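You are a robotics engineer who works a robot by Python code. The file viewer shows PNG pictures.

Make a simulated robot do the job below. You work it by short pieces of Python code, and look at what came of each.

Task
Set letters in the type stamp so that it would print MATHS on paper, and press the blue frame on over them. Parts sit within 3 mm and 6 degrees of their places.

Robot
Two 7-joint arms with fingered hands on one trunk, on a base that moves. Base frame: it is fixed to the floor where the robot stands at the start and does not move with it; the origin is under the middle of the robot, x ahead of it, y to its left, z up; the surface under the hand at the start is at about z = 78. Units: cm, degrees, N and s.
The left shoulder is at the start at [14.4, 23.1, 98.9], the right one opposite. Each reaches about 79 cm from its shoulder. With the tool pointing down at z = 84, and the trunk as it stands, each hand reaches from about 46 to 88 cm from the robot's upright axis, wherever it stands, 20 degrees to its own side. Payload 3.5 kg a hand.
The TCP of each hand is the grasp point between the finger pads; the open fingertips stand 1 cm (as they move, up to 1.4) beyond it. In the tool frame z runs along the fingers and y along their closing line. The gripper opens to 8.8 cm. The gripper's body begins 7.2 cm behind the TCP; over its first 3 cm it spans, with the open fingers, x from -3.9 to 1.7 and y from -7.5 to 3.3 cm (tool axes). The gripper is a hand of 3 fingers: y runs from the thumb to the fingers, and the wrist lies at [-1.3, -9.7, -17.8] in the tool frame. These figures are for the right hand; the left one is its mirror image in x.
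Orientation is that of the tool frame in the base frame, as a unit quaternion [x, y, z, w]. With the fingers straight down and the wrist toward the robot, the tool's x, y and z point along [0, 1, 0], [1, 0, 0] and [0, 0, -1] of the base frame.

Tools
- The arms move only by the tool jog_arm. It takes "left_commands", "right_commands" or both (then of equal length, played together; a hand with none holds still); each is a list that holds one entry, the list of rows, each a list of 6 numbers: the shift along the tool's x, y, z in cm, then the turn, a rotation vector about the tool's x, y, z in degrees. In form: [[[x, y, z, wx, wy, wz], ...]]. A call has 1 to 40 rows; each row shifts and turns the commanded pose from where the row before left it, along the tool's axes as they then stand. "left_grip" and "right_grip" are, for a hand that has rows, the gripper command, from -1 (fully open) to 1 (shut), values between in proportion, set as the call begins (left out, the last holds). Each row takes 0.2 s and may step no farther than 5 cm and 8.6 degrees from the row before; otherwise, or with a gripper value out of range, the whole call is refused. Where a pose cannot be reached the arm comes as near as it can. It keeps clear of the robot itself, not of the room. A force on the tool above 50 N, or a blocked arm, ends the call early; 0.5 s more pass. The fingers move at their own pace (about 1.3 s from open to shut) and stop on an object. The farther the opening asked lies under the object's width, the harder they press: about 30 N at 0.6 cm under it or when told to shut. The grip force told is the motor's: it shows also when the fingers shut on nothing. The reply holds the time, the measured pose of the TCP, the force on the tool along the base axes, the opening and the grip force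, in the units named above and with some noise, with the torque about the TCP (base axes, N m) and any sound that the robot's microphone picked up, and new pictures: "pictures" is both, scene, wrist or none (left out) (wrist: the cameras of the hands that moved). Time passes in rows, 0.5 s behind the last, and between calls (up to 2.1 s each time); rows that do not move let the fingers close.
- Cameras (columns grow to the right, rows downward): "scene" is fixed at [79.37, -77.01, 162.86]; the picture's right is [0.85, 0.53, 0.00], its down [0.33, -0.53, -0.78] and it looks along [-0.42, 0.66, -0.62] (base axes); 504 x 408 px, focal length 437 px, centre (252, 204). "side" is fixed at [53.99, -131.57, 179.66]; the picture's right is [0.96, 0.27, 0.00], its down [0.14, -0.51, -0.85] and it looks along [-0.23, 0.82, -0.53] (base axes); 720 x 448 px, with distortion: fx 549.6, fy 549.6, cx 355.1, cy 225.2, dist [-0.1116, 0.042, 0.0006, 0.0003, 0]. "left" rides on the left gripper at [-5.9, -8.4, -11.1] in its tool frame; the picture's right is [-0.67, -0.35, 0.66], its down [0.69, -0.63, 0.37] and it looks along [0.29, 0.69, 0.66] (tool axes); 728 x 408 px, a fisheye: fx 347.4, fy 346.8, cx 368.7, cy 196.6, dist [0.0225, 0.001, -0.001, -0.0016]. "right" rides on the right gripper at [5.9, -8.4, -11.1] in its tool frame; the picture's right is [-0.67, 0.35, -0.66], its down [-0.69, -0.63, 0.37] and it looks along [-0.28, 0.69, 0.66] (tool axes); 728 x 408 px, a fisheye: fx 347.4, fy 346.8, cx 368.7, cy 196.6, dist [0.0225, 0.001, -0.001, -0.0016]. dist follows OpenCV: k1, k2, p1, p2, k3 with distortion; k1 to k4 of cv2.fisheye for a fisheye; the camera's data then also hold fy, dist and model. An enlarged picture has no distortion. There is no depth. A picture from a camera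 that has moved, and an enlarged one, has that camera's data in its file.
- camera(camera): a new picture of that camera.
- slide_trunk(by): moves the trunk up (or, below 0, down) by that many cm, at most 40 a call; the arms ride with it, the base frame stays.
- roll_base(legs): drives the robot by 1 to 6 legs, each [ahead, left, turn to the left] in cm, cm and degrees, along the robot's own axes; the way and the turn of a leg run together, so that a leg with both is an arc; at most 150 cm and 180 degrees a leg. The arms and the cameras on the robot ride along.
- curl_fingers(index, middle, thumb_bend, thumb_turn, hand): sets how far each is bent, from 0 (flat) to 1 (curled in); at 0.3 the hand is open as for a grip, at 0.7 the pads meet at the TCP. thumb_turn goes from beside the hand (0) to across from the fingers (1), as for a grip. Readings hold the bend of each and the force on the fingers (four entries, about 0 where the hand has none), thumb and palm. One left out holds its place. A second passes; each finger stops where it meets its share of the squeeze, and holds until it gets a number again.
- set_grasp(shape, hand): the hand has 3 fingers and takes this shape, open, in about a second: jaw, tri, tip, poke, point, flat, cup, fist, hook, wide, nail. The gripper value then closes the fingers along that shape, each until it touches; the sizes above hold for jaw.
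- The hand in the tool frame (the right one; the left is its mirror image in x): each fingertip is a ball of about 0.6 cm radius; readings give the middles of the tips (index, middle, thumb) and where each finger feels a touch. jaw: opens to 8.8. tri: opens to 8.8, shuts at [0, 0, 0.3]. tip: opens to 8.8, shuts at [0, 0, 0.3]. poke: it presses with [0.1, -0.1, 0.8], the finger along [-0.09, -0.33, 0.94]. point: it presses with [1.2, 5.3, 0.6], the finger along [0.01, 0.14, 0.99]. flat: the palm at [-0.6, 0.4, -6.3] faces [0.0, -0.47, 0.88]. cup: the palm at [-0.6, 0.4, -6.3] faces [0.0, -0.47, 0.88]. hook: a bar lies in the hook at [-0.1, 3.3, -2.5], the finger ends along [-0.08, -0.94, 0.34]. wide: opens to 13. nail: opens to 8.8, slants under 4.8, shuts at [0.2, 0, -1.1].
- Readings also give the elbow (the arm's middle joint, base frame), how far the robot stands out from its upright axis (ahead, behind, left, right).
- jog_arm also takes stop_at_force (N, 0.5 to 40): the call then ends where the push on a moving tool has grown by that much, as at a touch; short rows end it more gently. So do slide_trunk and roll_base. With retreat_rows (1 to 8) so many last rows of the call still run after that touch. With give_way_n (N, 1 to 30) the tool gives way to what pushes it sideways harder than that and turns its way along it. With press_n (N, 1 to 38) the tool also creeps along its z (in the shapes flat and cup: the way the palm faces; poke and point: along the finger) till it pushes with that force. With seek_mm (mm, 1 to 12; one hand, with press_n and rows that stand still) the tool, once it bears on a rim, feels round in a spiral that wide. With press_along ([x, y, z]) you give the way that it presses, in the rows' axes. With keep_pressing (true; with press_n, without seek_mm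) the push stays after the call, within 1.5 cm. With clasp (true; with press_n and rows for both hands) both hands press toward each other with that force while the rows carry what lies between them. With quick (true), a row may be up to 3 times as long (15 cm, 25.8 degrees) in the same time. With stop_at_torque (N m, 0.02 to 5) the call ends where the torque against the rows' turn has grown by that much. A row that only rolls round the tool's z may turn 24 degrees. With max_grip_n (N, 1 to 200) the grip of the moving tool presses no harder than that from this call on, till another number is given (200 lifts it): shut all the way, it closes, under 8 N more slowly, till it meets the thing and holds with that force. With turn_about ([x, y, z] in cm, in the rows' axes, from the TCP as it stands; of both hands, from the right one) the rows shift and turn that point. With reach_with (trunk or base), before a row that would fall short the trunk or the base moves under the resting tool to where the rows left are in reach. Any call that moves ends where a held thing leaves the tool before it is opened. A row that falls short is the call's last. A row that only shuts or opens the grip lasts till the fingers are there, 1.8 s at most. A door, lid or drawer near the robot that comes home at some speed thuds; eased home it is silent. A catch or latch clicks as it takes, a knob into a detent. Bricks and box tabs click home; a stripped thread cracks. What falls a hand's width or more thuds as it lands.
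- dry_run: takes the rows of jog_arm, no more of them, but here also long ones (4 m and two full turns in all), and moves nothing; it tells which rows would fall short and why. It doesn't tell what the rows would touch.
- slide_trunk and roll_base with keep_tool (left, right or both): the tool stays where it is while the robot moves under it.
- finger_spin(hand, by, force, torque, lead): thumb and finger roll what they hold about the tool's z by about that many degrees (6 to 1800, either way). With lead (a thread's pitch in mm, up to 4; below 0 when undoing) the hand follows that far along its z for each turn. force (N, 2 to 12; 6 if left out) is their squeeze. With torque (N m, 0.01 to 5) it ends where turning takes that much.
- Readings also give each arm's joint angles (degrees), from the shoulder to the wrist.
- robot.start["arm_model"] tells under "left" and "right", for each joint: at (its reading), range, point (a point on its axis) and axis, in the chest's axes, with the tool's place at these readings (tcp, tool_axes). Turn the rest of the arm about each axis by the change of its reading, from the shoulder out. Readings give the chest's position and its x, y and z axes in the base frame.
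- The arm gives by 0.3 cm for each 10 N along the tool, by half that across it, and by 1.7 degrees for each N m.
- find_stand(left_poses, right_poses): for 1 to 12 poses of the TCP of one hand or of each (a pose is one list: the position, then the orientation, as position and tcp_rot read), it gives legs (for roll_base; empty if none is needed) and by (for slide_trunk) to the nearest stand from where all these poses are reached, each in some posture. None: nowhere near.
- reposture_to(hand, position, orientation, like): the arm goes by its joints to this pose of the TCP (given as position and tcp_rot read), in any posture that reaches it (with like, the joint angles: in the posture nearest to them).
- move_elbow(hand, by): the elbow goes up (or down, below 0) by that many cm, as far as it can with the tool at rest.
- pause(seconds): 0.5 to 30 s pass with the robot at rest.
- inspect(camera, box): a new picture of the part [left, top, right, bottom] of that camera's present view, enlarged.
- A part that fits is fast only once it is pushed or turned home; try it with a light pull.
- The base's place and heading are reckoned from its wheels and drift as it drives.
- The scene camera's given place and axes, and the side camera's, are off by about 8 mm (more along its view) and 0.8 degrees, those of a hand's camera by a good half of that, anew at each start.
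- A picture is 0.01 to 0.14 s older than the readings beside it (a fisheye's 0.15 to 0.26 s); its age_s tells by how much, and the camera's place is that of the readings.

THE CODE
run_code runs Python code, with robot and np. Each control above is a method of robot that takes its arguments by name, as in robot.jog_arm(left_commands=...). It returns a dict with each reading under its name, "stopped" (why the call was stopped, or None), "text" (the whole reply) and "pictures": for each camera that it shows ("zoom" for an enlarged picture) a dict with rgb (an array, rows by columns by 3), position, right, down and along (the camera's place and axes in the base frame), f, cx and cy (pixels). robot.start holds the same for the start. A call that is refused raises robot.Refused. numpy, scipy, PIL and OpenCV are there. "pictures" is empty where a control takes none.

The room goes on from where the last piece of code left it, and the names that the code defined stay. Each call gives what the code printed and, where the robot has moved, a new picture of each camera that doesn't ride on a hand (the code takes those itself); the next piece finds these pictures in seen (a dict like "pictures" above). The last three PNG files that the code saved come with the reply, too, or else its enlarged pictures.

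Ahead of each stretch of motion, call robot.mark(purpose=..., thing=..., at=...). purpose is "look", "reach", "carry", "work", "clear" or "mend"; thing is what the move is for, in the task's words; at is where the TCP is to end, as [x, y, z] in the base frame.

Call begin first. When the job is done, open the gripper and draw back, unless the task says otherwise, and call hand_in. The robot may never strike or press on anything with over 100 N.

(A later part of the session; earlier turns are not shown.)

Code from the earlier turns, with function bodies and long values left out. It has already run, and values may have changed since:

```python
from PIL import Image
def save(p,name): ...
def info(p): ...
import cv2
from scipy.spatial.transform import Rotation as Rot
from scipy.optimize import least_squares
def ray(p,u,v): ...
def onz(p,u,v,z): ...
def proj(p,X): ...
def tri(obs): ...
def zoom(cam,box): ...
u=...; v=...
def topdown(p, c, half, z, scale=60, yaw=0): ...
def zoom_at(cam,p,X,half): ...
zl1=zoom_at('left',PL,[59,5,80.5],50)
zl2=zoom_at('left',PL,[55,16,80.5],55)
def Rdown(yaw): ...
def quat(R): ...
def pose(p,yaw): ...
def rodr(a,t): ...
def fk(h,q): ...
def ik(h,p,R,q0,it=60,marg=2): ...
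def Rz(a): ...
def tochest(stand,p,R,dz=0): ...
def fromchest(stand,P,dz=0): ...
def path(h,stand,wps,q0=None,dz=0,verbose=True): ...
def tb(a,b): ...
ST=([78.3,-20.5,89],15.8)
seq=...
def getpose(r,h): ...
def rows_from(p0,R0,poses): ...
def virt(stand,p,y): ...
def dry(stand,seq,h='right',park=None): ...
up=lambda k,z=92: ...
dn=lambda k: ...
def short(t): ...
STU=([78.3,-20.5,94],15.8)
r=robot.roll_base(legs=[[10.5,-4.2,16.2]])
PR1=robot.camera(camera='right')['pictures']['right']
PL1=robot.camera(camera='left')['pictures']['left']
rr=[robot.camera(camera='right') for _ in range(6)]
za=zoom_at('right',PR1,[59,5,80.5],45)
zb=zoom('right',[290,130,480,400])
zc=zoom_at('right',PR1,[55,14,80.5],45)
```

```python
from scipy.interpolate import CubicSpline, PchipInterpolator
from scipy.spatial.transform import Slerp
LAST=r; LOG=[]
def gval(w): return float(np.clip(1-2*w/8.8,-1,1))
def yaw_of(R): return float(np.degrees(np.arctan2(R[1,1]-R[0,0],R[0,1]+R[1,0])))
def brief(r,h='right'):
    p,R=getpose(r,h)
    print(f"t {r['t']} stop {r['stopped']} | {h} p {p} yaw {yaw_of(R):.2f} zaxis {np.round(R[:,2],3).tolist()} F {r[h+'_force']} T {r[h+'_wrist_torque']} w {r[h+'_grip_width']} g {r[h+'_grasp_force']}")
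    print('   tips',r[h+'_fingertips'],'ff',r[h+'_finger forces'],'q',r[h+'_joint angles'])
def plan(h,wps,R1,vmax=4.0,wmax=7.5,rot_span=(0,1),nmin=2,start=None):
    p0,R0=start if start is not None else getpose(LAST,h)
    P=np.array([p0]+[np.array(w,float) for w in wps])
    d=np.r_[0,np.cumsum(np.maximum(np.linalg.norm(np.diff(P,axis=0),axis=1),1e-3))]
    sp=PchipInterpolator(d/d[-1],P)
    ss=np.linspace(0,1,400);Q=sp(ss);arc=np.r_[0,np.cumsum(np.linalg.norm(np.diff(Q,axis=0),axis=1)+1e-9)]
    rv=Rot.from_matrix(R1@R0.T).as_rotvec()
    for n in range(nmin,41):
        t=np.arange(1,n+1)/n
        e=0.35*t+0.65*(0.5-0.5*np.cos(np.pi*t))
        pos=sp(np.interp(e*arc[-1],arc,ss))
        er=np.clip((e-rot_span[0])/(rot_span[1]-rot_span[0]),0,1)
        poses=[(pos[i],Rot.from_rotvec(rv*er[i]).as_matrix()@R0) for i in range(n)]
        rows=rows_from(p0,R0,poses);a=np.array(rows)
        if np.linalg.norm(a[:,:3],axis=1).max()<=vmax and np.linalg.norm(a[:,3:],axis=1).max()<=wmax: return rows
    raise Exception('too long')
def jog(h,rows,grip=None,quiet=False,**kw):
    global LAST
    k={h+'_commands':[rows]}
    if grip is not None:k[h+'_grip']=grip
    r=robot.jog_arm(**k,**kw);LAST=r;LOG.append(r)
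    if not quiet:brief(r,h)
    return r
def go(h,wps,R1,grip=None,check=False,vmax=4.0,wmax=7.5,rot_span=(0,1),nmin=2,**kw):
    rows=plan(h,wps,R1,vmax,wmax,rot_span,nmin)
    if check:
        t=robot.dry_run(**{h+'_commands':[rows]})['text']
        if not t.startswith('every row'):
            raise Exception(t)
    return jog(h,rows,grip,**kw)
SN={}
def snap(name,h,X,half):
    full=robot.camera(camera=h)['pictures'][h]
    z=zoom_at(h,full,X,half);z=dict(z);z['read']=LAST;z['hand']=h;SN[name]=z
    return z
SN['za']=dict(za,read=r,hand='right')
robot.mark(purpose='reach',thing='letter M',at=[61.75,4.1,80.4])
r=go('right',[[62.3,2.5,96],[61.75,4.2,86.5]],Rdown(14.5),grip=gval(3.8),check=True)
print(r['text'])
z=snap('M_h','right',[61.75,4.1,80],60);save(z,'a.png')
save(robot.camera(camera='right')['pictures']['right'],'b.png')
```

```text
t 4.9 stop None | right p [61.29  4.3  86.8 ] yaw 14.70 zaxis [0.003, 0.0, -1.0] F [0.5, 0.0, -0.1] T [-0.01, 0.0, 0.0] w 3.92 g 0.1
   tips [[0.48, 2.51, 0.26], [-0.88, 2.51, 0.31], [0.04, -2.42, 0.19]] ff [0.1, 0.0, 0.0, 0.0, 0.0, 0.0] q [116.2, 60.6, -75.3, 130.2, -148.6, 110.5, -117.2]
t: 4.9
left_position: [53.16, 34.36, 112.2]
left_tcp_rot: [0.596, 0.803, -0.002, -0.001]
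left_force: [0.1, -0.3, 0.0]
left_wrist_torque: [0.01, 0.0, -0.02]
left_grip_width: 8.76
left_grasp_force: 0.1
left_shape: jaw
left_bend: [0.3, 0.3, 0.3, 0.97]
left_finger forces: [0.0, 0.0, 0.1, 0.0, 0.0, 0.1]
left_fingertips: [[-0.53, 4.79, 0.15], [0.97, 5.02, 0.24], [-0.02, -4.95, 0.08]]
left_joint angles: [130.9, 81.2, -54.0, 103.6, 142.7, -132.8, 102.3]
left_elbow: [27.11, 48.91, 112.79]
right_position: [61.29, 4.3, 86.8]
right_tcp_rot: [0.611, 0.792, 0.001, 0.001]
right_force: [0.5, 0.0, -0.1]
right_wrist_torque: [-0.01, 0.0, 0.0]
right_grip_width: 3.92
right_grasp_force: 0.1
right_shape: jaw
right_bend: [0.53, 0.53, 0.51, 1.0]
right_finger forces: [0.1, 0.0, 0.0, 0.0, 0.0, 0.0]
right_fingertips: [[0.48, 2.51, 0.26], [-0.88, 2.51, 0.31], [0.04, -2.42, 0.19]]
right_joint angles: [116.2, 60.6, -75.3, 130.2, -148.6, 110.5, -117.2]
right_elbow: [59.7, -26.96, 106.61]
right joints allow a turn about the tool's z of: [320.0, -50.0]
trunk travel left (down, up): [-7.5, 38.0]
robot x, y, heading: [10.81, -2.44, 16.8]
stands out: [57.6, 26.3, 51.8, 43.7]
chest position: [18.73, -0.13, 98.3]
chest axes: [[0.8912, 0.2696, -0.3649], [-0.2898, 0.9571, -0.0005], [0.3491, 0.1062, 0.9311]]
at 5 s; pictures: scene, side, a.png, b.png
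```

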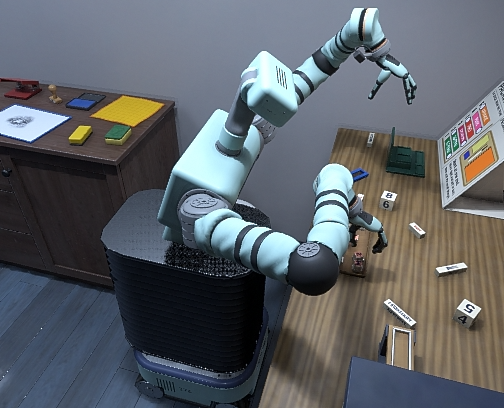

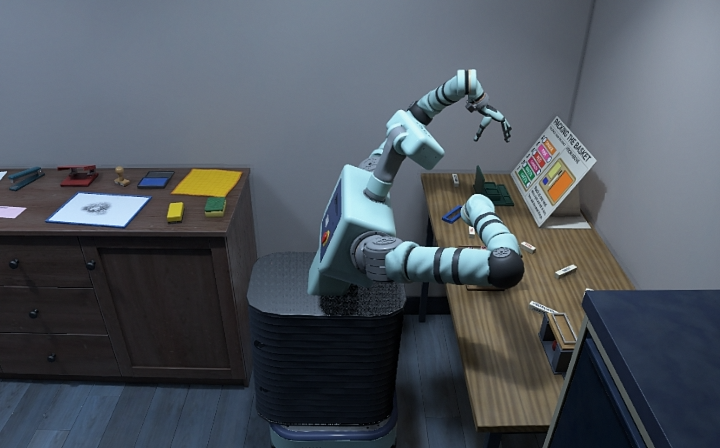

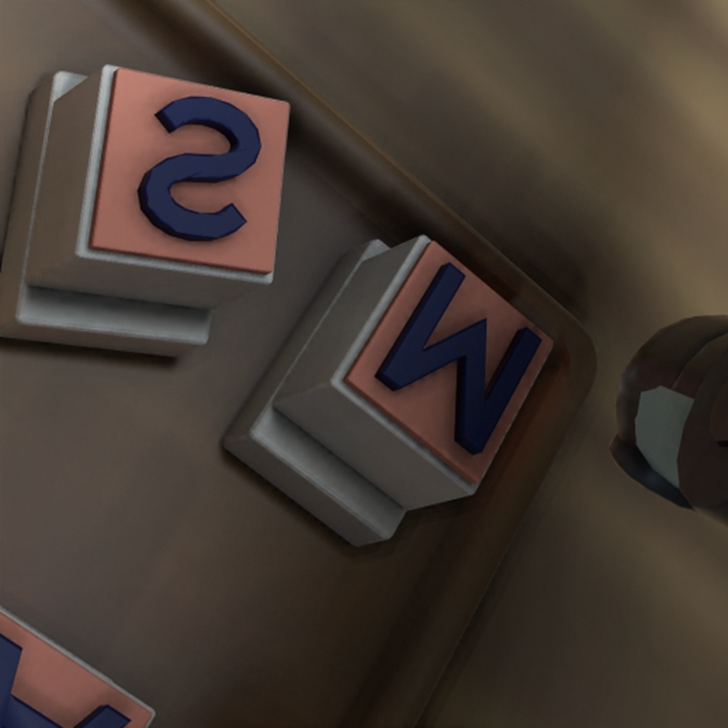

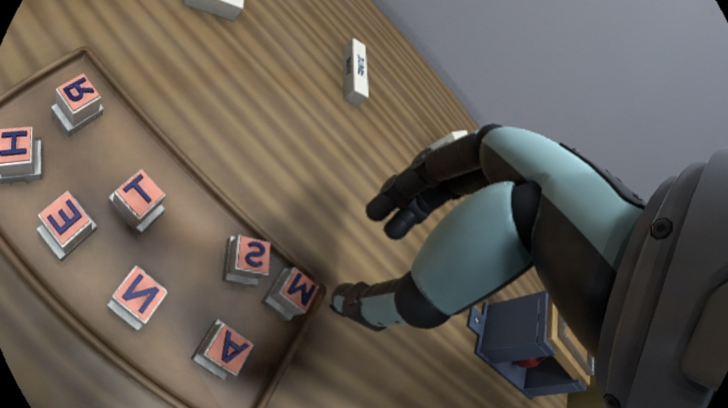

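```python
from scipy import ndimage as ndi
def pinkmask(img):
    f=cv2.GaussianBlur(np.asarray(img).astype(np.float32),(0,0),1.0)
    R_,G_,B_=f[...,0],f[...,1],f[...,2]
    return (R_-G_)/(R_+G_+1e-3), f
def quad(p,uv,thr=None):
    s,f=pinkmask(p['rgb'])
    R_,G_,B_=f[...,0],f[...,1],f[...,2]
    m=((s>0.125)&(B_>0.80*G_)&(R_>60))
    m=ndi.binary_opening(m,iterations=1)
    m2=ndi.binary_fill_holes(m|(B_>1.35*R_)&(B_>1.25*G_)&ndi.binary_dilation(m,iterations=0+12))
    m2=ndi.binary_fill_holes(ndi.binary_closing(m2,iterations=2))
    lab,n=ndi.label(m2)
    u,v=int(uv[0]),int(uv[1])
    if not(0<=u<m.shape[1] and 0<=v<m.shape[0]):return None
    l=lab[v,u]
    if l==0:
        idx=ndi.distance_transform_edt(lab==0,return_distances=False,return_indices=True);l=lab[idx[0][v,u],idx[1][v,u]]
    mm=((lab==l)&m).astype(np.uint8)
    pts=np.argwhere(mm)[:,::-1].astype(np.int32)
    if len(pts)<200 or pts.min()<=1 or pts[:,0].max()>=m.shape[1]-2 or pts[:,1].max()>=m.shape[0]-2:return None
    hull=cv2.convexHull(pts)
    q=None
    for eps in np.linspace(0.01,0.1,19):
        a=cv2.approxPolyDP(hull,eps*cv2.arcLength(hull,True),True)
        if len(a)==4:q=a[:,0].astype(float);break
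    if q is None:return None
    hm=np.zeros_like(mm);cv2.fillConvexPoly(hm,hull,1)
    c=max(cv2.findContours(hm,cv2.RETR_EXTERNAL,cv2.CHAIN_APPROX_NONE)[0],key=len)[:,0].astype(float)
    lines=[];cen=q.mean(0)
    for i in range(4):
        a,b=q[i],q[(i+1)%4];d=(b-a);Ln=np.linalg.norm(d);d/=Ln;nn=np.array([-d[1],d[0]])
        t=(c-a)@d/Ln;e=(c-a)@nn
        sel=(t>0.15)&(t<0.85)&(abs(e)<0.12*Ln)
        vx,vy,x0,y0=cv2.fitLine(c[sel].astype(np.float32),cv2.DIST_HUBER,0,0.01,0.01).ravel()
        n2=np.array([-vy,vx]);lines.append((n2,n2@[x0,y0]))
    return np.array([np.linalg.solve(np.array([lines[i-1][0],lines[i][0]]),[lines[i-1][1],lines[i][1]]) for i in range(4)])+0.5
def draw(p,polys,col=(0,255,0),img=None,closed=True):
    im=np.ascontiguousarray(np.asarray(p['rgb']).copy()) if img is None else img
    for q in polys:
        if q is not None: cv2.polylines(im,[np.round((np.array(q)-0.5)*16).astype(np.int32)],closed,col,1,cv2.LINE_AA,4)
    return im
LP={'M':[61.75,4.15],'S':[60.72,7.25],'A':[56.4,4.35],'N':[54.45,9.1],'T':[57.3,13.25],'E':[53.05,14.0],'R':[56.6,20.05],'H':[52.3,18.5]}
LY={'M':14,'S':45,'A':15,'N':15,'T':103,'E':11,'R':11,'H':-22}
def sq(c,yaw,hx,hy,z):
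    cs,sn=np.cos(np.radians(yaw)),np.sin(np.radians(yaw))
    return np.array([[c[0]+a*cs-b*sn,c[1]+a*sn+b*cs,z] for a,b in [(hx,hy),(-hx,hy),(-hx,-hy),(hx,-hy)]])
def order(q,ref):
    best=None
    for qq in (q,q[::-1]):
        for k in range(4):
            c=np.roll(qq,k,0);e=np.sum(((c-c.mean(0))-(ref-ref.mean(0)))**2)
            if best is None or e<best[0]:best=(e,c)
    return best[1]
OBS=[]
def observe(p,name,keys,view):
    out=[]
    for k in keys:
        ref=proj(p,sq(LP[k],LY[k],.87,.87,80.5))
        try:q=quad(p,ref.mean(0))
        except Exception as e:q=None
        if q is None or np.linalg.norm(q.mean(0)-ref.mean(0))>0.7*np.linalg.norm(ref[0]-ref[1]):continue
        q=order(q,ref);OBS.append(dict(p=p,k=k,q=q,view=view));out.append(q)
    return draw(p,out)
ims=[observe(SN['M_h'],'',['M','S'],'Mh')]
for k in 'ANTERH':
    zz=snap('Mh_'+k,'right',LP[k]+[80],45);ims.append(observe(zz,'',[k],'Mh'))
ims.append(observe(za,'','MSAT','stand'));ims.append(observe(zc,'','TERN','stand'))
ims.append(observe(zl1,'','MSA','L0'));ims.append(observe(zl2,'','TERH','L0'))
ims=[cv2.resize(i,(480,480),interpolation=cv2.INTER_AREA) for i in ims];ims.append(ims[0]*0)
Image.fromarray(np.vstack([np.hstack(ims[i*4:i*4+4]) for i in range(3)])).save('a.png')
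print([(o['view'],o['k']) for o in OBS])
for n in SN: print(n,np.array(SN[n]['position']))
```

```text
[('Mh', 'M'), ('Mh', 'S'), ('Mh', 'A'), ('Mh', 'N'), ('Mh', 'T'), ('Mh', 'E'), ('Mh', 'R'), ('Mh', 'H'), ('stand', 'M'), ('stand', 'S'), ('stand', 'A'), ('stand', 'T'), ('stand', 'T'), ('stand', 'E'), ('stand', 'R'), ('stand', 'N'), ('L0', 'M'), ('L0', 'S'), ('L0', 'A'), ('L0', 'T'), ('L0', 'E'), ('L0', 'R'), ('L0', 'H')]
za [ 56.6   -6.04 124.75]
M_h [51.74  7.81 97.76]
Mh_A [51.74  7.81 97.76]
Mh_N [51.74  7.81 97.76]
Mh_T [51.74  7.81 97.76]
Mh_E [51.74  7.81 97.76]
Mh_R [51.74  7.81 97.76]
Mh_H [51.74  7.81 97.76]
at 5 s; pictures: a.png
```

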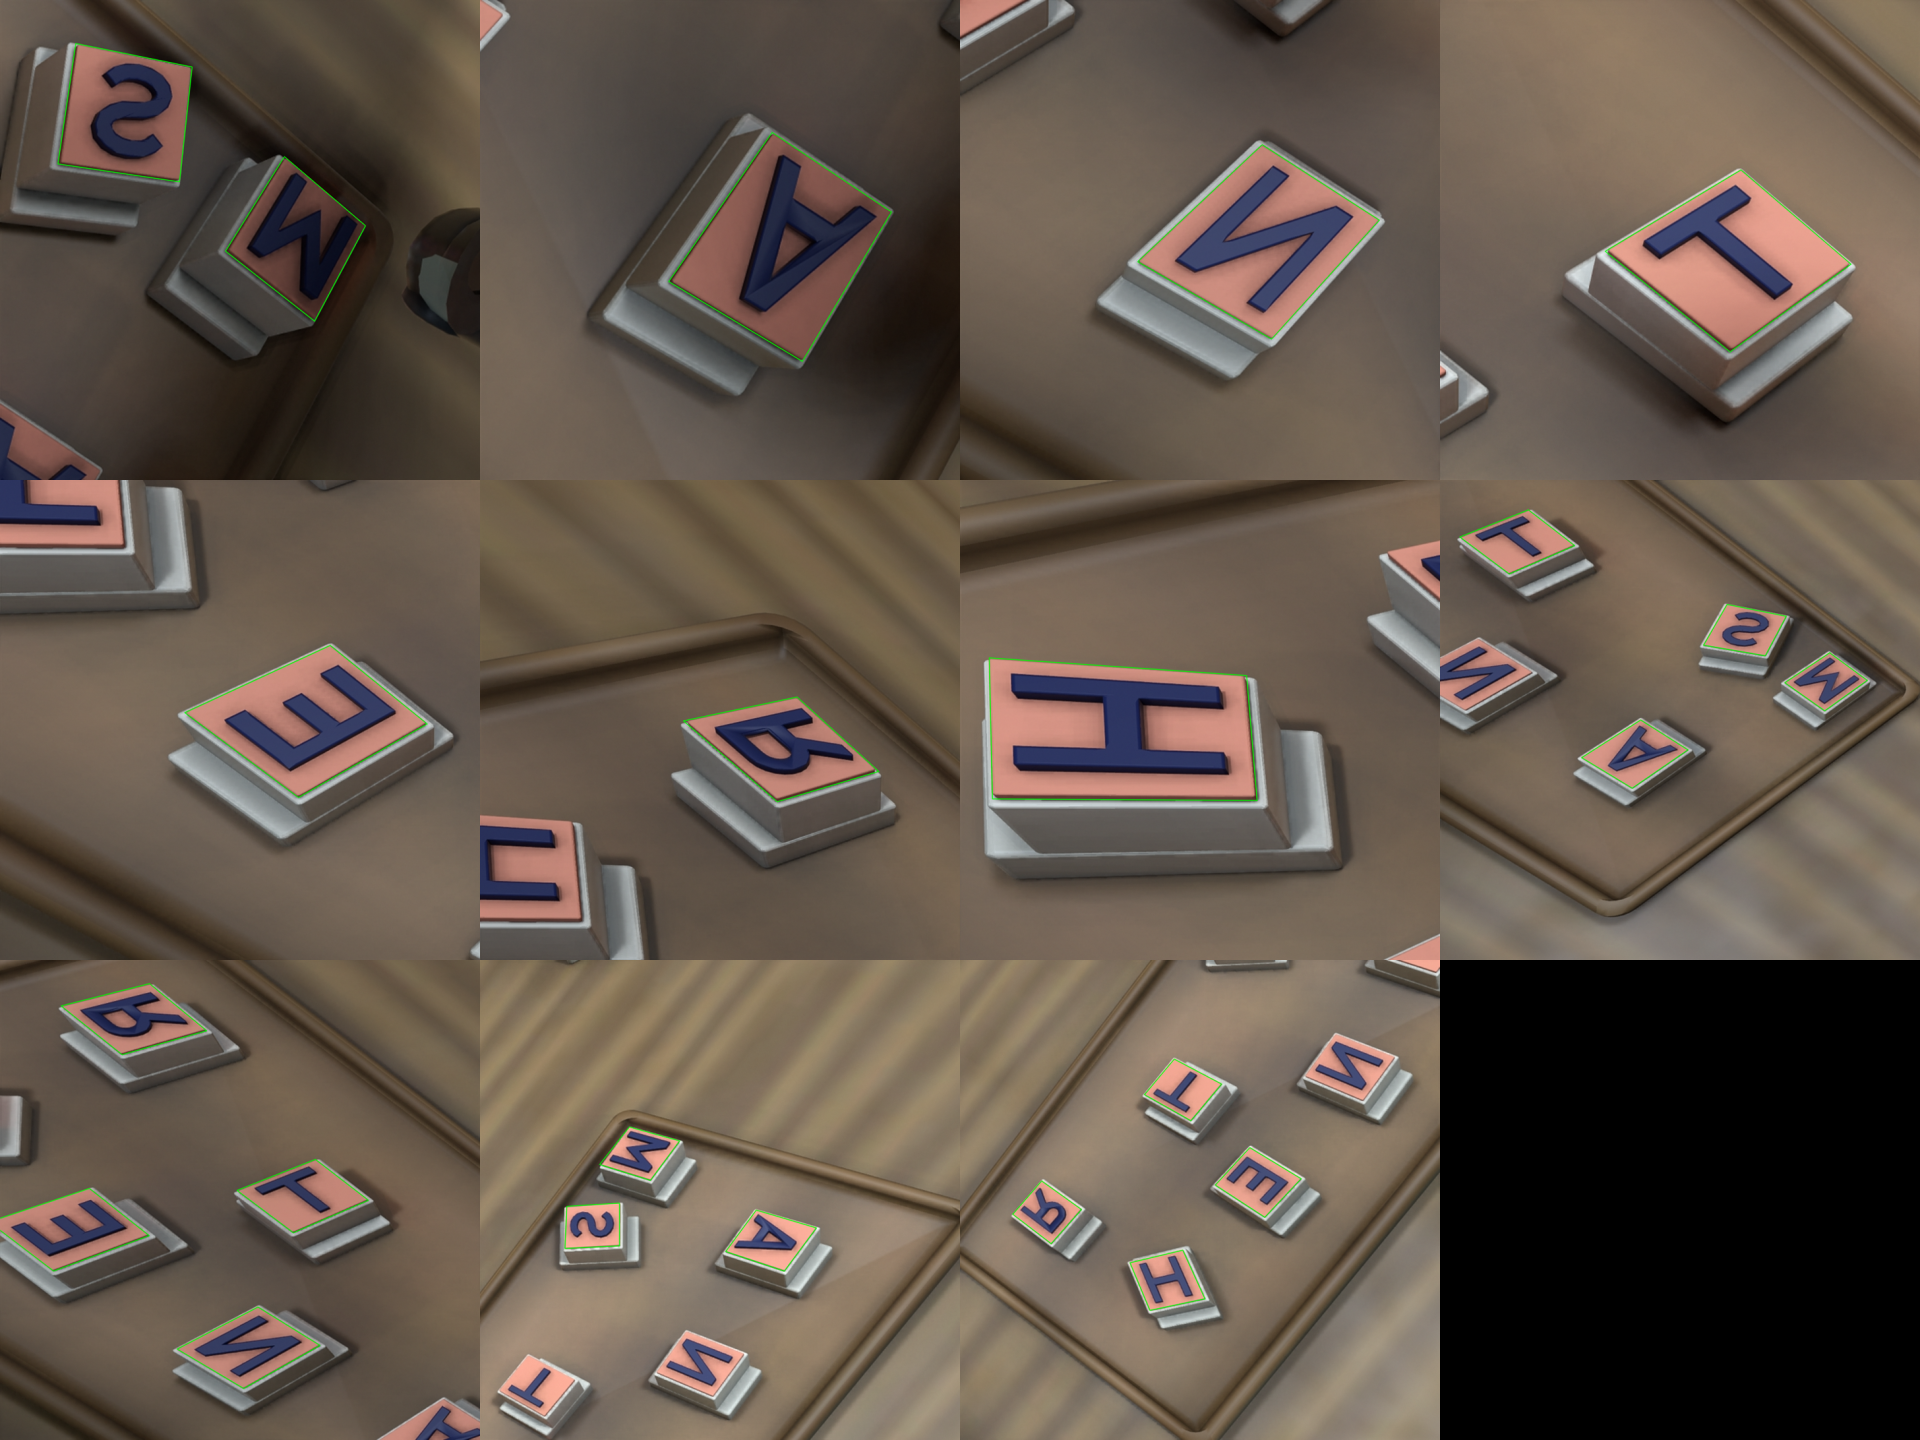

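```python
CAL={'right':np.zeros(6),'left':np.zeros(6)}
def adj(p,d):
    q=dict(p);C=np.array([p['right'],p['down'],p['along']],float).T
    U,_,V=np.linalg.svd(C);C=U@V
    q['position']=np.array(p['position'])+C@d[:3];C2=C@Rot.from_rotvec(np.radians(d[3:6])).as_matrix()
    q['right'],q['down'],q['along']=C2.T;return q
def cal(p,h=None): return adj(p,CAL[h or p['hand']])
KEYS=list(LP)
def ba(OBS,extra=None,verbose=True):
    views=sorted({o['view'] for o in OBS})
    x0=np.r_[np.array([LP[k]+[LY[k]] for k in KEYS]).ravel(),80.5,0.88,np.zeros(6),np.zeros(6*len(views))]
    def res(x):
        L=x[:24].reshape(8,3);z,hs=x[24:26];d=x[26:32];V=x[32:].reshape(-1,6);out=[d[:3]/0.3,d[3:]/0.3]
        for v,e in zip(views,V):
            out.append(e/([.7,.7,.7,.7,.7,.7] if v=='L0' else [.05,.05,.05,.12,.12,.12]))
        for o in OBS:
            e=V[views.index(o['view'])];p=adj(o['p'],e+(0 if o['view']=='L0' else d));l=L[KEYS.index(o['k'])]
            X=sq(l[:2],l[2],hs,hs,z);uv=proj(p,X)
            dep=(X.mean(0)-p['position'])@p['along']
            out.append(((uv-o['q'])*dep/p['f']).ravel()/0.025)
        if extra: out.append(extra(d))
        return np.concatenate(out)
    s=least_squares(res,x0);x=s.x;cov=np.linalg.inv(s.jac.T@s.jac);sd=np.sqrt(np.diag(cov))
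    if verbose:
        print('rms',np.sqrt(np.mean(s.fun**2)),'z,hs',x[24:26],sd[24:26],'cal',x[26:32],sd[26:32])
        for i,k in enumerate(KEYS):print(k,x[3*i:3*i+3],sd[3*i:3*i+3])
        for i,v in enumerate(views):print(v,x[32+6*i:38+6*i])
    return x
x=ba(OBS)
def tipsworld(rd,h):
    p,R=getpose(rd,h);return p+np.array(rd[h+'_fingertips'])@R.T
def drawtips(z,rd,h,d,col,img=None):
    q=adj(z,d);im=np.ascontiguousarray(z['rgb'].copy()) if img is None else img
    for T in tipsworld(rd,h):
        v=T-q['position'];v/=np.linalg.norm(v);a=np.cross(v,[0,0,1]);a/=np.linalg.norm(a);b=np.cross(v,a)
        t=np.linspace(0,2*np.pi,40)[:,None];draw(z,[proj(q,T+0.6*(np.cos(t)*a+np.sin(t)*b))],col,im)
    return im
zt=snap('tips1','right',getpose(LAST,'right')[0],80)
im=drawtips(zt,LAST,'right',np.zeros(6),(255,0,0));im=drawtips(zt,LAST,'right',x[26:32],(0,255,0),im)
im2=drawtips(zb,SN['za']['read'],'right',np.zeros(6),(255,0,0));im2=drawtips(zb,SN['za']['read'],'right',x[26:32],(0,255,0),im2)
def gam(im,g=0.6): return (255*(np.asarray(im)/255.)**g).astype(np.uint8)
Image.fromarray(gam(np.hstack([im,im2]))).save('a.png')
```

```text
rms 0.8694806254888277 z,hs [81.06  0.88] [0.29 0.  ] cal [-0.07 -0.13 -0.07 -0.2   0.16 -0.54] [0.28 0.28 0.28 0.23 0.14 0.18]
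M [61.57  3.7  15.29] [0.29 0.29 0.4 ]
S [60.51  6.83 44.78] [0.28 0.29 0.4 ]
A [56.22  3.95 16.31] [0.29 0.29 0.38]
N [54.37  8.58 16.79] [0.28 0.29 0.41]
T [ 57.05  12.63 102.91] [0.28 0.29 0.35]
E [53.13 13.34 10.93] [0.28 0.29 0.37]
R [56.47 19.28 12.18] [0.29 0.29 0.38]
H [ 52.26  17.83 -21.62] [0.29 0.29 0.41]
L0 [ 0.51 -0.51  0.21 -0.2   0.2  -0.05]
Mh [ 0.02 -0.    0.02  0.01  0.03 -0.04]
stand [-0.02  0.   -0.02 -0.04 -0.01 -0.04]
at 5 s; pictures: a.png
```

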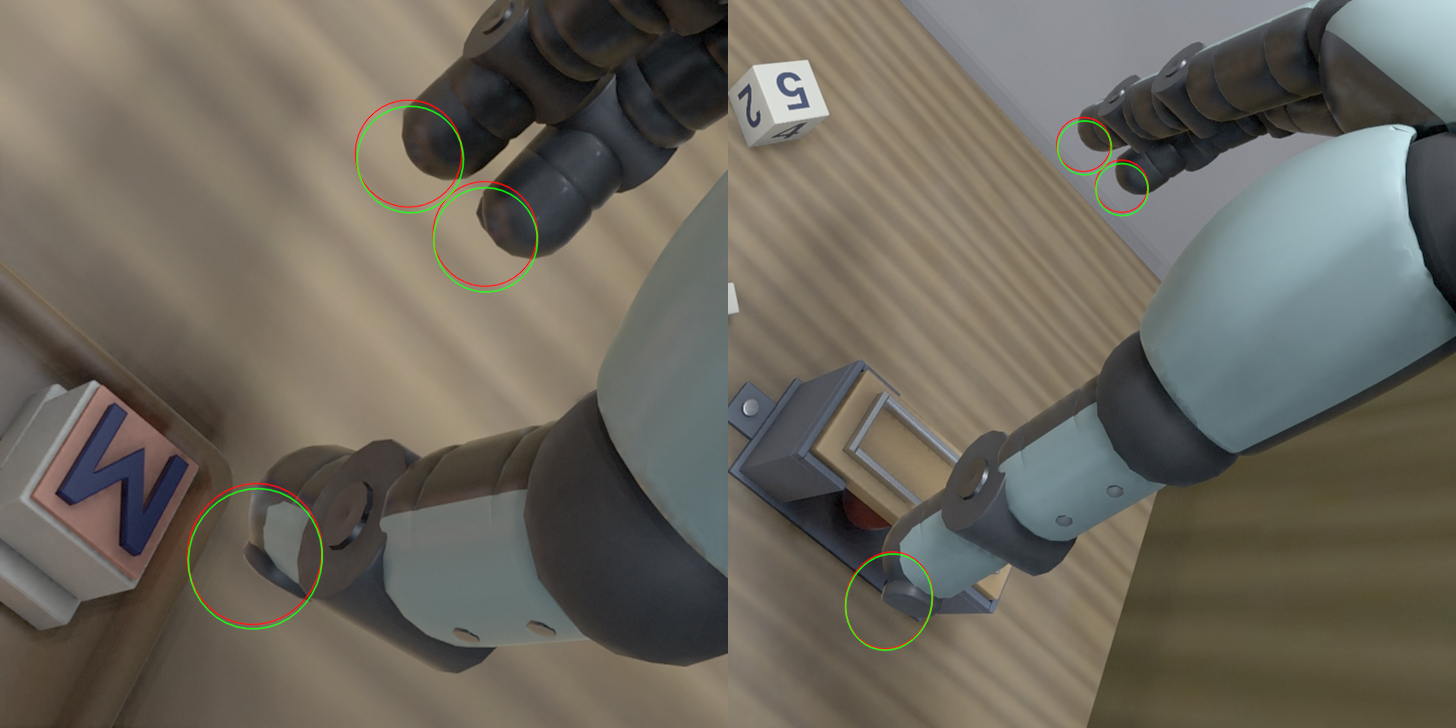

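```python
TIPOBS=[(zt,LAST,[(450,133),(528,210),(315,515)]),(zb,SN['za']['read'],[(375,126),(413,169),(197,563)])]
def tipres(d):
    out=[]
    for z,rd,uv in TIPOBS:
        q=adj(z,d);T=tipsworld(rd,'right');dep=(T-q['position'])@q['along']
        out.append((((proj(q,T)-np.array(uv))*dep[:,None]/q['f'])/np.array([.08,.08,.15])[:,None]).ravel())
    return np.concatenate(out)
x=ba(OBS,tipres);print(tipres(x[26:32]))
CAL['right']=x[26:32].copy();ZT=x[24]
for i,k in enumerate(KEYS):LP[k]=list(x[3*i:3*i+2]);LY[k]=x[3*i+2]
# letter dims from clicks (M, S in M_h)
q=cal(SN['M_h'])
def loc(k,a,b,z):
    cs,sn=np.cos(np.radians(LY[k])),np.sin(np.radians(LY[k]));return [LP[k][0]+a*cs-b*sn,LP[k][1]+a*sn+b*cs,z]
def resd(v):
    hb,hw,hf,d1,d2,d3=v
    P=[('M',-hb,hw,d1,(331,382)),('M',-hb,-hw,d1,(474,493)),('M',hb,hw,d1,(423,236)),('M',-hb,hw,d2,(274,406)),('M',-hb,-hw,d2,(405,509)),('M',-hf,hw,d2,(251,432)),('M',-hf,-hw,d2,(386,540)),('M',hf,hw,d2,(372,240)),('M',-hf,hw,d3,(222,440)),('M',-hf,-hw,d3,(355,547)),
       ('S',-hb,hw,d1,(76,253)),('S',-hb,-hw,d1,(273,281)),('S',hb,hw,d1,(106,66)),('S',-hb,hw,d2,(29,285)),('S',-hb,-hw,d2,(210,308)),('S',-hf,hw,d2,(19,318)),('S',-hf,-hw,d2,(209,341)),('S',hf,hw,d2,(54,72))]
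    return np.concatenate([proj(q,loc(k,a,b,ZT-d))[0]-uv for k,a,b,d,uv in P])
s=least_squares(resd,[.95,.95,1.3,.05,1.5,2.1]);print(np.round(s.x,3),s.fun)
DIM=s.x
def letter_polys(p,c,yaw,zt,Rt=None):
    hb,hw,hf,d1,d2,d3=DIM
    return [proj(p,sq(c,yaw,a,b,zt-d)) for a,b,d in [(hb,hw,d1),(hb,hw,d2),(hf,hw,d2),(hf,hw,d3)]]
im=draw(q,letter_polys(q,LP['M'],LY['M'],ZT)+letter_polys(q,LP['S'],LY['S'],ZT),img=gam(q['rgb']))
q2=cal(SN['Mh_H']);im2=draw(q2,letter_polys(q2,LP['H'],LY['H'],ZT),img=gam(q2['rgb']))
Image.fromarray(np.hstack([im,im2])).save('a.png')
```

```text
rms 0.872506375515071 z,hs [80.66  0.88] [0.15 0.  ] cal [-0.52  0.24 -0.12 -0.32  0.15 -0.46] [0.06 0.08 0.18 0.22 0.14 0.17]
M [61.13  3.63 15.17] [0.15 0.08 0.39]
S [60.07  6.77 44.66] [0.15 0.08 0.39]
A [55.78  3.89 16.19] [0.15 0.08 0.37]
N [53.93  8.53 16.67] [0.15 0.09 0.4 ]
T [ 56.63  12.58 102.78] [0.15 0.09 0.34]
E [52.71 13.3  10.8 ] [0.15 0.1  0.36]
R [56.07 19.23 12.05] [0.16 0.1  0.37]
H [ 51.85  17.79 -21.76] [0.16 0.1  0.4 ]
L0 [ 0.87 -0.17  0.19 -0.17  0.32  0.05]
Mh [ 0.02 -0.01  0.02  0.01  0.04 -0.05]
stand [-0.02  0.   -0.02 -0.03 -0.   -0.04]
[ 0.02 -1.25 -0.55 -0.75 -0.51 -0.13  0.42  1.11  0.06  0.89 -0.25  0.81]
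[0.91 0.96 1.25 0.21 1.55 2.25] [ 1.25 -1.31 -1.22 -0.46 -0.08  0.37 -4.98 -3.53  0.03 -0.4  -0.36 -1.27  2.86 -2.68  3.43 -1.15 -1.69  0.65  1.21 -2.52  2.6   1.39 -1.19  1.96  1.43  1.96
 -5.24 -1.05  1.24  1.38 -1.17  1.43 -1.77  1.88  4.97  1.26]
at 5 s; pictures: a.png
```

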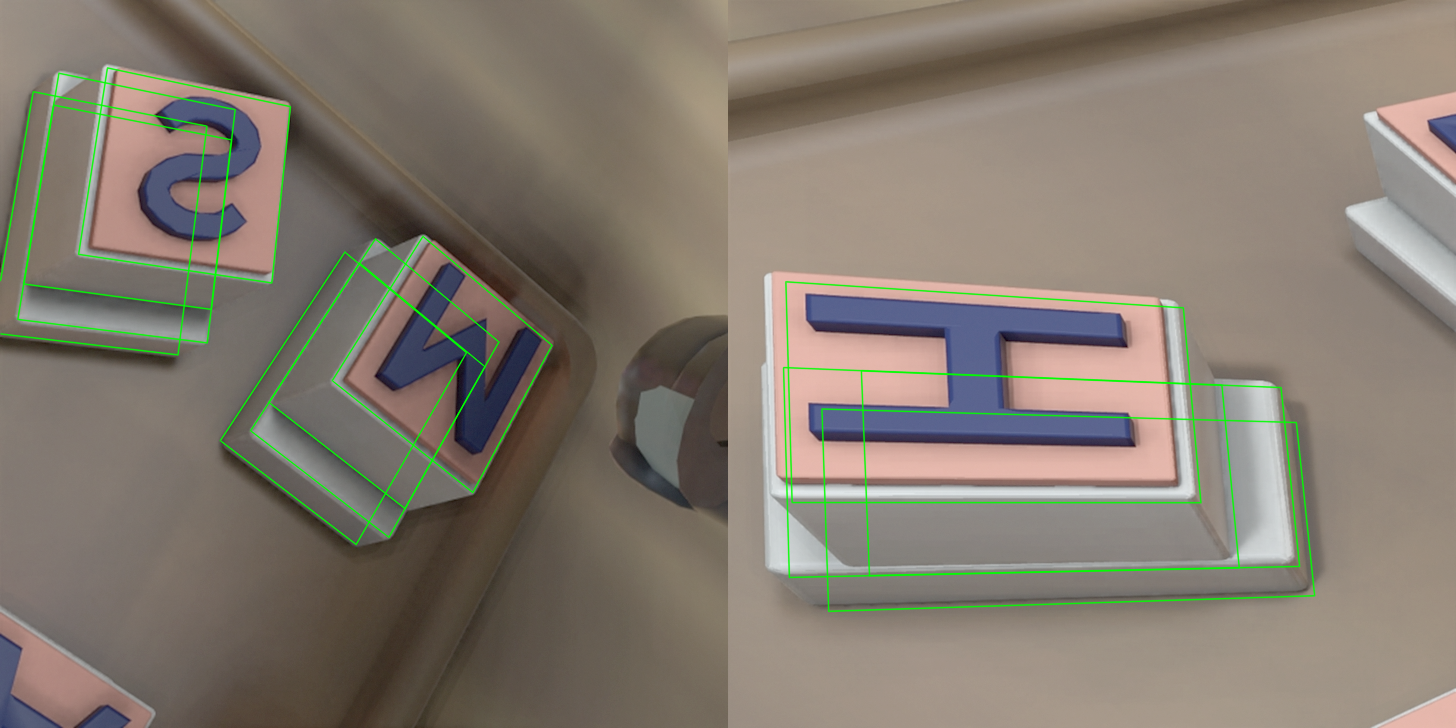

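```python
def tcp_for(c,yaw,z,off=(-0.16,0.045)):
    R=Rdown(yaw);p=np.array([c[0],c[1],z])-R@np.array([off[0],off[1],0]);return p,R
pg,Rg=tcp_for(LP['M'],LY['M'],80.25);print(pg)
robot.mark(purpose='reach',thing='letter M',at=[float(v) for v in pg])
r=go('right',[pg+[0,0,3],pg],Rg,vmax=1.6)
z=snap('M_g','right',LP['M']+[80.2],65);q=cal(z)
im=draw(q,[proj(q,sq(LP['M'],LY['M'],.88,.88,ZT))],img=gam(q['rgb']));im=drawtips(z,LAST,'right',CAL['right'],(255,0,0),im)
Image.fromarray(im).save('a.png')
p,R=getpose(LAST,'right');print('letter in tool',R.T@(np.array(LP['M']+[ZT])-p))
```

```text
[61.05  3.78 80.25]
t 6.6 stop None | right p [61.2   3.47 80.36] yaw 15.11 zaxis [0.002, -0.001, -1.0] F [-0.7, 0.0, 0.5] T [0.02, -0.01, 0.01] w 3.92 g 0.0
   tips [[0.48, 2.51, 0.26], [-0.88, 2.51, 0.31], [0.04, -2.42, 0.19]] ff [0.1, 0.0, 0.0, 0.0, 0.0, 0.0] q [109.0, 59.4, -81.1, 132.8, -157.8, 106.3, -111.1]
letter in tool [ 0.17 -0.02 -0.3 ]
at 7 s; pictures: scene, side, a.png
```

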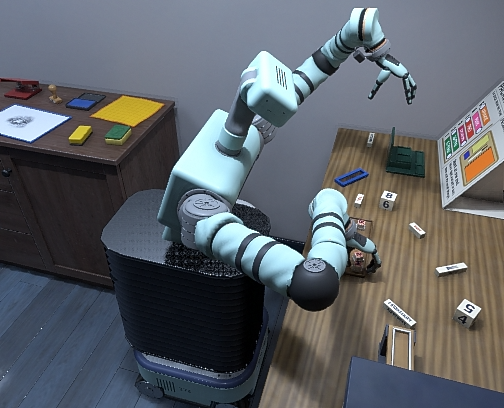

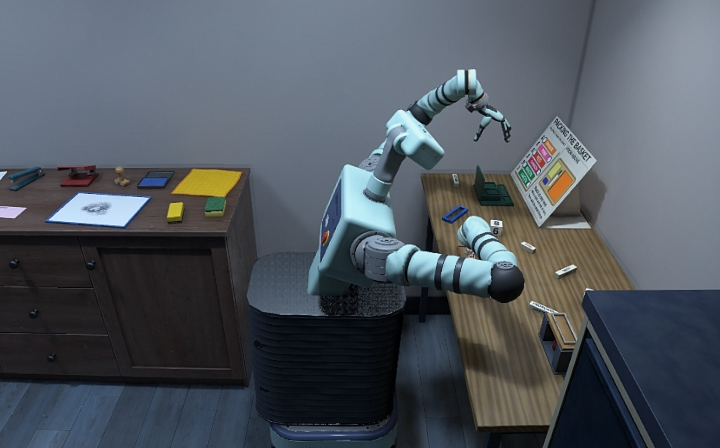

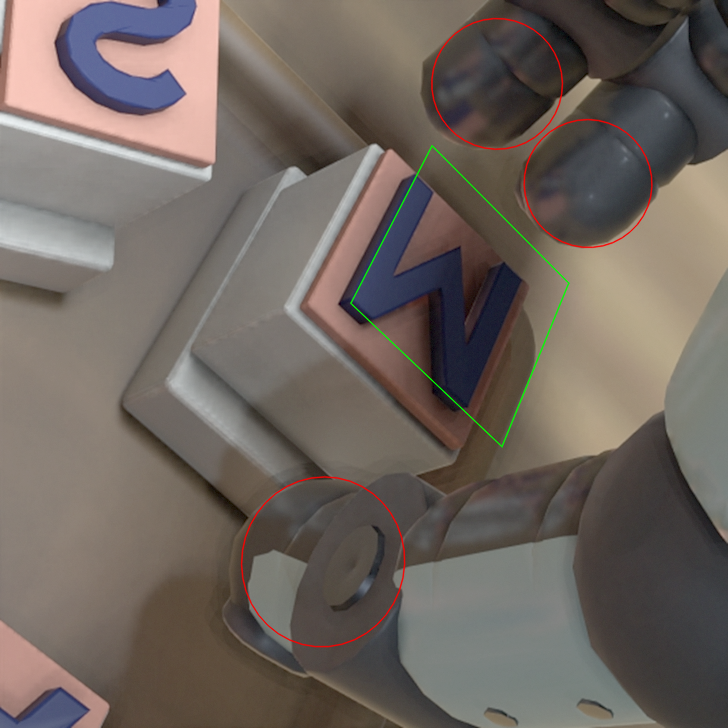

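```python
print(LAST['left_position'],LAST['chest position'],LAST['robot x, y, heading'])
ref=proj(q,sq(LP['M'],LY['M'],.88,.88,ZT))
print(order(quad(z,(415,300)),ref).round(1).tolist(),z['position'])
box0=None
u,v=proj(robot.camera(camera='right')['pictures']['right'],LP['M']+[80.2])[0];box0=[u-65,v-65,u+65,v+65]
for i in range(3):
    LAST=robot.pause(seconds=0.5);brief(LAST);print(LAST['left_position'],LAST['chest position'],LAST['robot x, y, heading'])
    zz=zoom('right',box0);print(order(quad(zz,(415,300)),ref).round(1).tolist(),zz['position'],zz['cx'],zz['cy'])
print(robot.dry_run(right_commands=[[[0,0,0,0,0,0]]])['text']);print(tipsworld(LAST,'right'))
```

```text
[53.13, 34.34, 112.23] [18.72, -0.14, 98.3] [10.81, -2.44, 16.8]
Traceback (most recent call last):
  File "code17", line 4, in <module>
    print(order(quad(z,(415,300)),ref).round(1).tolist(),z['position'])
          ~~~~~^^^^^^^^^^^^^^^^^^^^^^^
  File "code13", line 51, in order
    for qq in (q,q[::-1]):
                 ~^^^^^^
TypeError: 'NoneType' object is not subscriptable
at 7 s; pictures: none, as the robot has not moved
```

```python
def quad(p,uv,size=None,dbg=False):
    img=np.asarray(p['rgb'])
    f=cv2.GaussianBlur(img.astype(np.float32),(0,0),1.2)
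    R_,G_,B_=f[...,0],f[...,1],f[...,2]
    s=(R_-G_)/(R_+G_+1e-3)
    m=((s>0.125)&(B_>0.74*G_)&(R_>30))
    m=ndi.binary_opening(m,iterations=1)
    blue=(B_>1.3*R_)&(B_>1.3*G_)
    lab,n=ndi.label(ndi.binary_closing(m|blue,iterations=4))
    u,v=int(uv[0]),int(uv[1])
    if not(0<=u<m.shape[1] and 0<=v<m.shape[0]):return None
    l=lab[v,u]
    if l==0:
        idx=ndi.distance_transform_edt(lab==0,return_distances=False,return_indices=True);l=lab[idx[0][v,u],idx[1][v,u]]
    mm=((lab==l)&m).astype(np.uint8)
    if dbg:return mm
    pts=np.argwhere(mm)[:,::-1].astype(np.int32)
    if len(pts)<200 or pts.min()<=4 or pts[:,0].max()>=m.shape[1]-5 or pts[:,1].max()>=m.shape[0]-5:return None
    hull=cv2.convexHull(pts);q=None
    for eps in np.linspace(0.01,0.1,19):
        a=cv2.approxPolyDP(hull,eps*cv2.arcLength(hull,True),True)
        if len(a)==4:q=a[:,0].astype(float);break
    if q is None:return None
    hm=np.zeros_like(mm);cv2.fillConvexPoly(hm,hull,1)
    c=max(cv2.findContours(hm,cv2.RETR_EXTERNAL,cv2.CHAIN_APPROX_NONE)[0],key=len)[:,0].astype(float)
    lines=[]
    for i in range(4):
        a,b=q[i],q[(i+1)%4];d=(b-a);Ln=np.linalg.norm(d);d/=Ln;nn=np.array([-d[1],d[0]])
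        t=(c-a)@d/Ln;e=(c-a)@nn
        sel=(t>0.15)&(t<0.85)&(abs(e)<0.12*Ln)
        vx,vy,x0,y0=cv2.fitLine(c[sel].astype(np.float32),cv2.DIST_HUBER,0,0.01,0.01).ravel()
        n2=np.array([-vy,vx]);lines.append((n2,n2@[x0,y0]))
    return np.array([np.linalg.solve(np.array([lines[i-1][0],lines[i][0]]),[lines[i-1][1],lines[i][1]]) for i in range(4)])+0.5
print(z['rgb'][330,345],z['rgb'][200,380],z['rgb'][420,440],z['rgb'][340,520],z['rgb'][400,350])
mm=quad(z,(415,300),dbg=True);qq=quad(z,(415,300));print(qq)
Image.fromarray(np.hstack([draw(z,[qq]),np.dstack([mm*255]*3)])).save('a.png')
u,v=proj(robot.camera(camera='right')['pictures']['right'],LP['M']+[80.2])[0];box0=[u-65,v-65,u+65,v+65]
ZZ=[]
for i in range(3):
    LAST=robot.pause(seconds=0.5);brief(LAST);print(LAST['left_position'],LAST['chest position'],LAST['robot x, y, heading'])
    zz=zoom('right',box0);ZZ.append(dict(zz,read=LAST,hand='right'))
    print(cv2.phaseCorrelate(z['rgb'][100:500,100:560,0].astype(np.float32),zz['rgb'][100:500,100:560,0].astype(np.float32)),zz['position'],zz['cx'],zz['cy'])
print(z['position'],z['cx'],z['cy'])
print(robot.dry_run(right_commands=[[[0,0,0,0,0,0]]])['text']);print(tipsworld(LAST,'right'))
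```

```text
[118  77  69] [117  78  71] [44 23 18] [41 31 22] [65 55 46]
[[458.91 456.93]
 [299.71 309.88]
 [350.94  89.38]
 [546.59 253.74]]
t 7.1 stop None | right p [61.2   3.48 80.36] yaw 15.11 zaxis [0.002, -0.001, -1.0] F [0.5, -0.8, -0.5] T [0.02, -0.03, 0.01] w 3.92 g 0.1
   tips [[0.48, 2.51, 0.26], [-0.88, 2.51, 0.31], [0.04, -2.42, 0.19]] ff [0.0, 0.0, 0.1, 0.0, 0.0, 0.0] q [109.0, 59.4, -81.1, 132.8, -157.8, 106.3, -111.2]
[53.14, 34.35, 112.21] [18.72, -0.13, 98.3] [10.81, -2.44, 16.8]
((11.567417105751957, -0.7555974862261507), 0.7342714861631393) [51.41  7.05 91.41] 436.3 13.8
t 7.6 stop None | right p [61.21  3.48 80.37] yaw 15.11 zaxis [0.002, -0.001, -1.0] F [0.0, 0.3, -0.2] T [0.02, 0.02, -0.01] w 3.92 g 0.1
   tips [[0.48, 2.51, 0.26], [-0.88, 2.51, 0.31], [0.04, -2.42, 0.19]] ff [0.0, 0.0, 0.1, 0.0, 0.1, 0.0] q [109.0, 59.4, -81.1, 132.8, -157.8, 106.3, -111.2]
[53.14, 34.35, 112.21] [18.72, -0.13, 98.3] [10.81, -2.44, 16.8]
((10.442086775661835, -0.6791126673323902), 0.7513529849449794) [51.42  7.05 91.41] 436.3 13.8
t 8.1 stop None | right p [61.21  3.48 80.37] yaw 15.11 zaxis [0.002, -0.001, -1.0] F [0.5, 0.5, 0.0] T [-0.03, 0.02, -0.01] w 3.92 g 0.1
   tips [[0.48, 2.51, 0.26], [-0.88, 2.51, 0.31], [0.04, -2.42, 0.19]] ff [0.0, 0.0, 0.0, 0.0, 0.1, 0.1] q [109.0, 59.4, -81.1, 132.8, -157.8, 106.3, -111.2]
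[53.14, 34.35, 112.21] [18.72, -0.13, 98.3] [10.81, -2.44, 16.8]
((10.466016857547828, -0.7141956058574976), 0.7433989996910095) [51.42  7.05 91.41] 436.3 13.8
[51.41  7.03 91.4 ] 436.3 13.8
every row is in reach
right fingertips at the last pose, as now bent (base frame): [[63.6, 4.8, 80.0], [64.0, 3.5, 80.0], [58.9, 3.1, 80.1]]
[[63.51  4.6  80.11]
 [63.86  3.28 80.06]
 [58.86  2.89 80.18]]
at 8 s; pictures: scene, side, a.png
```

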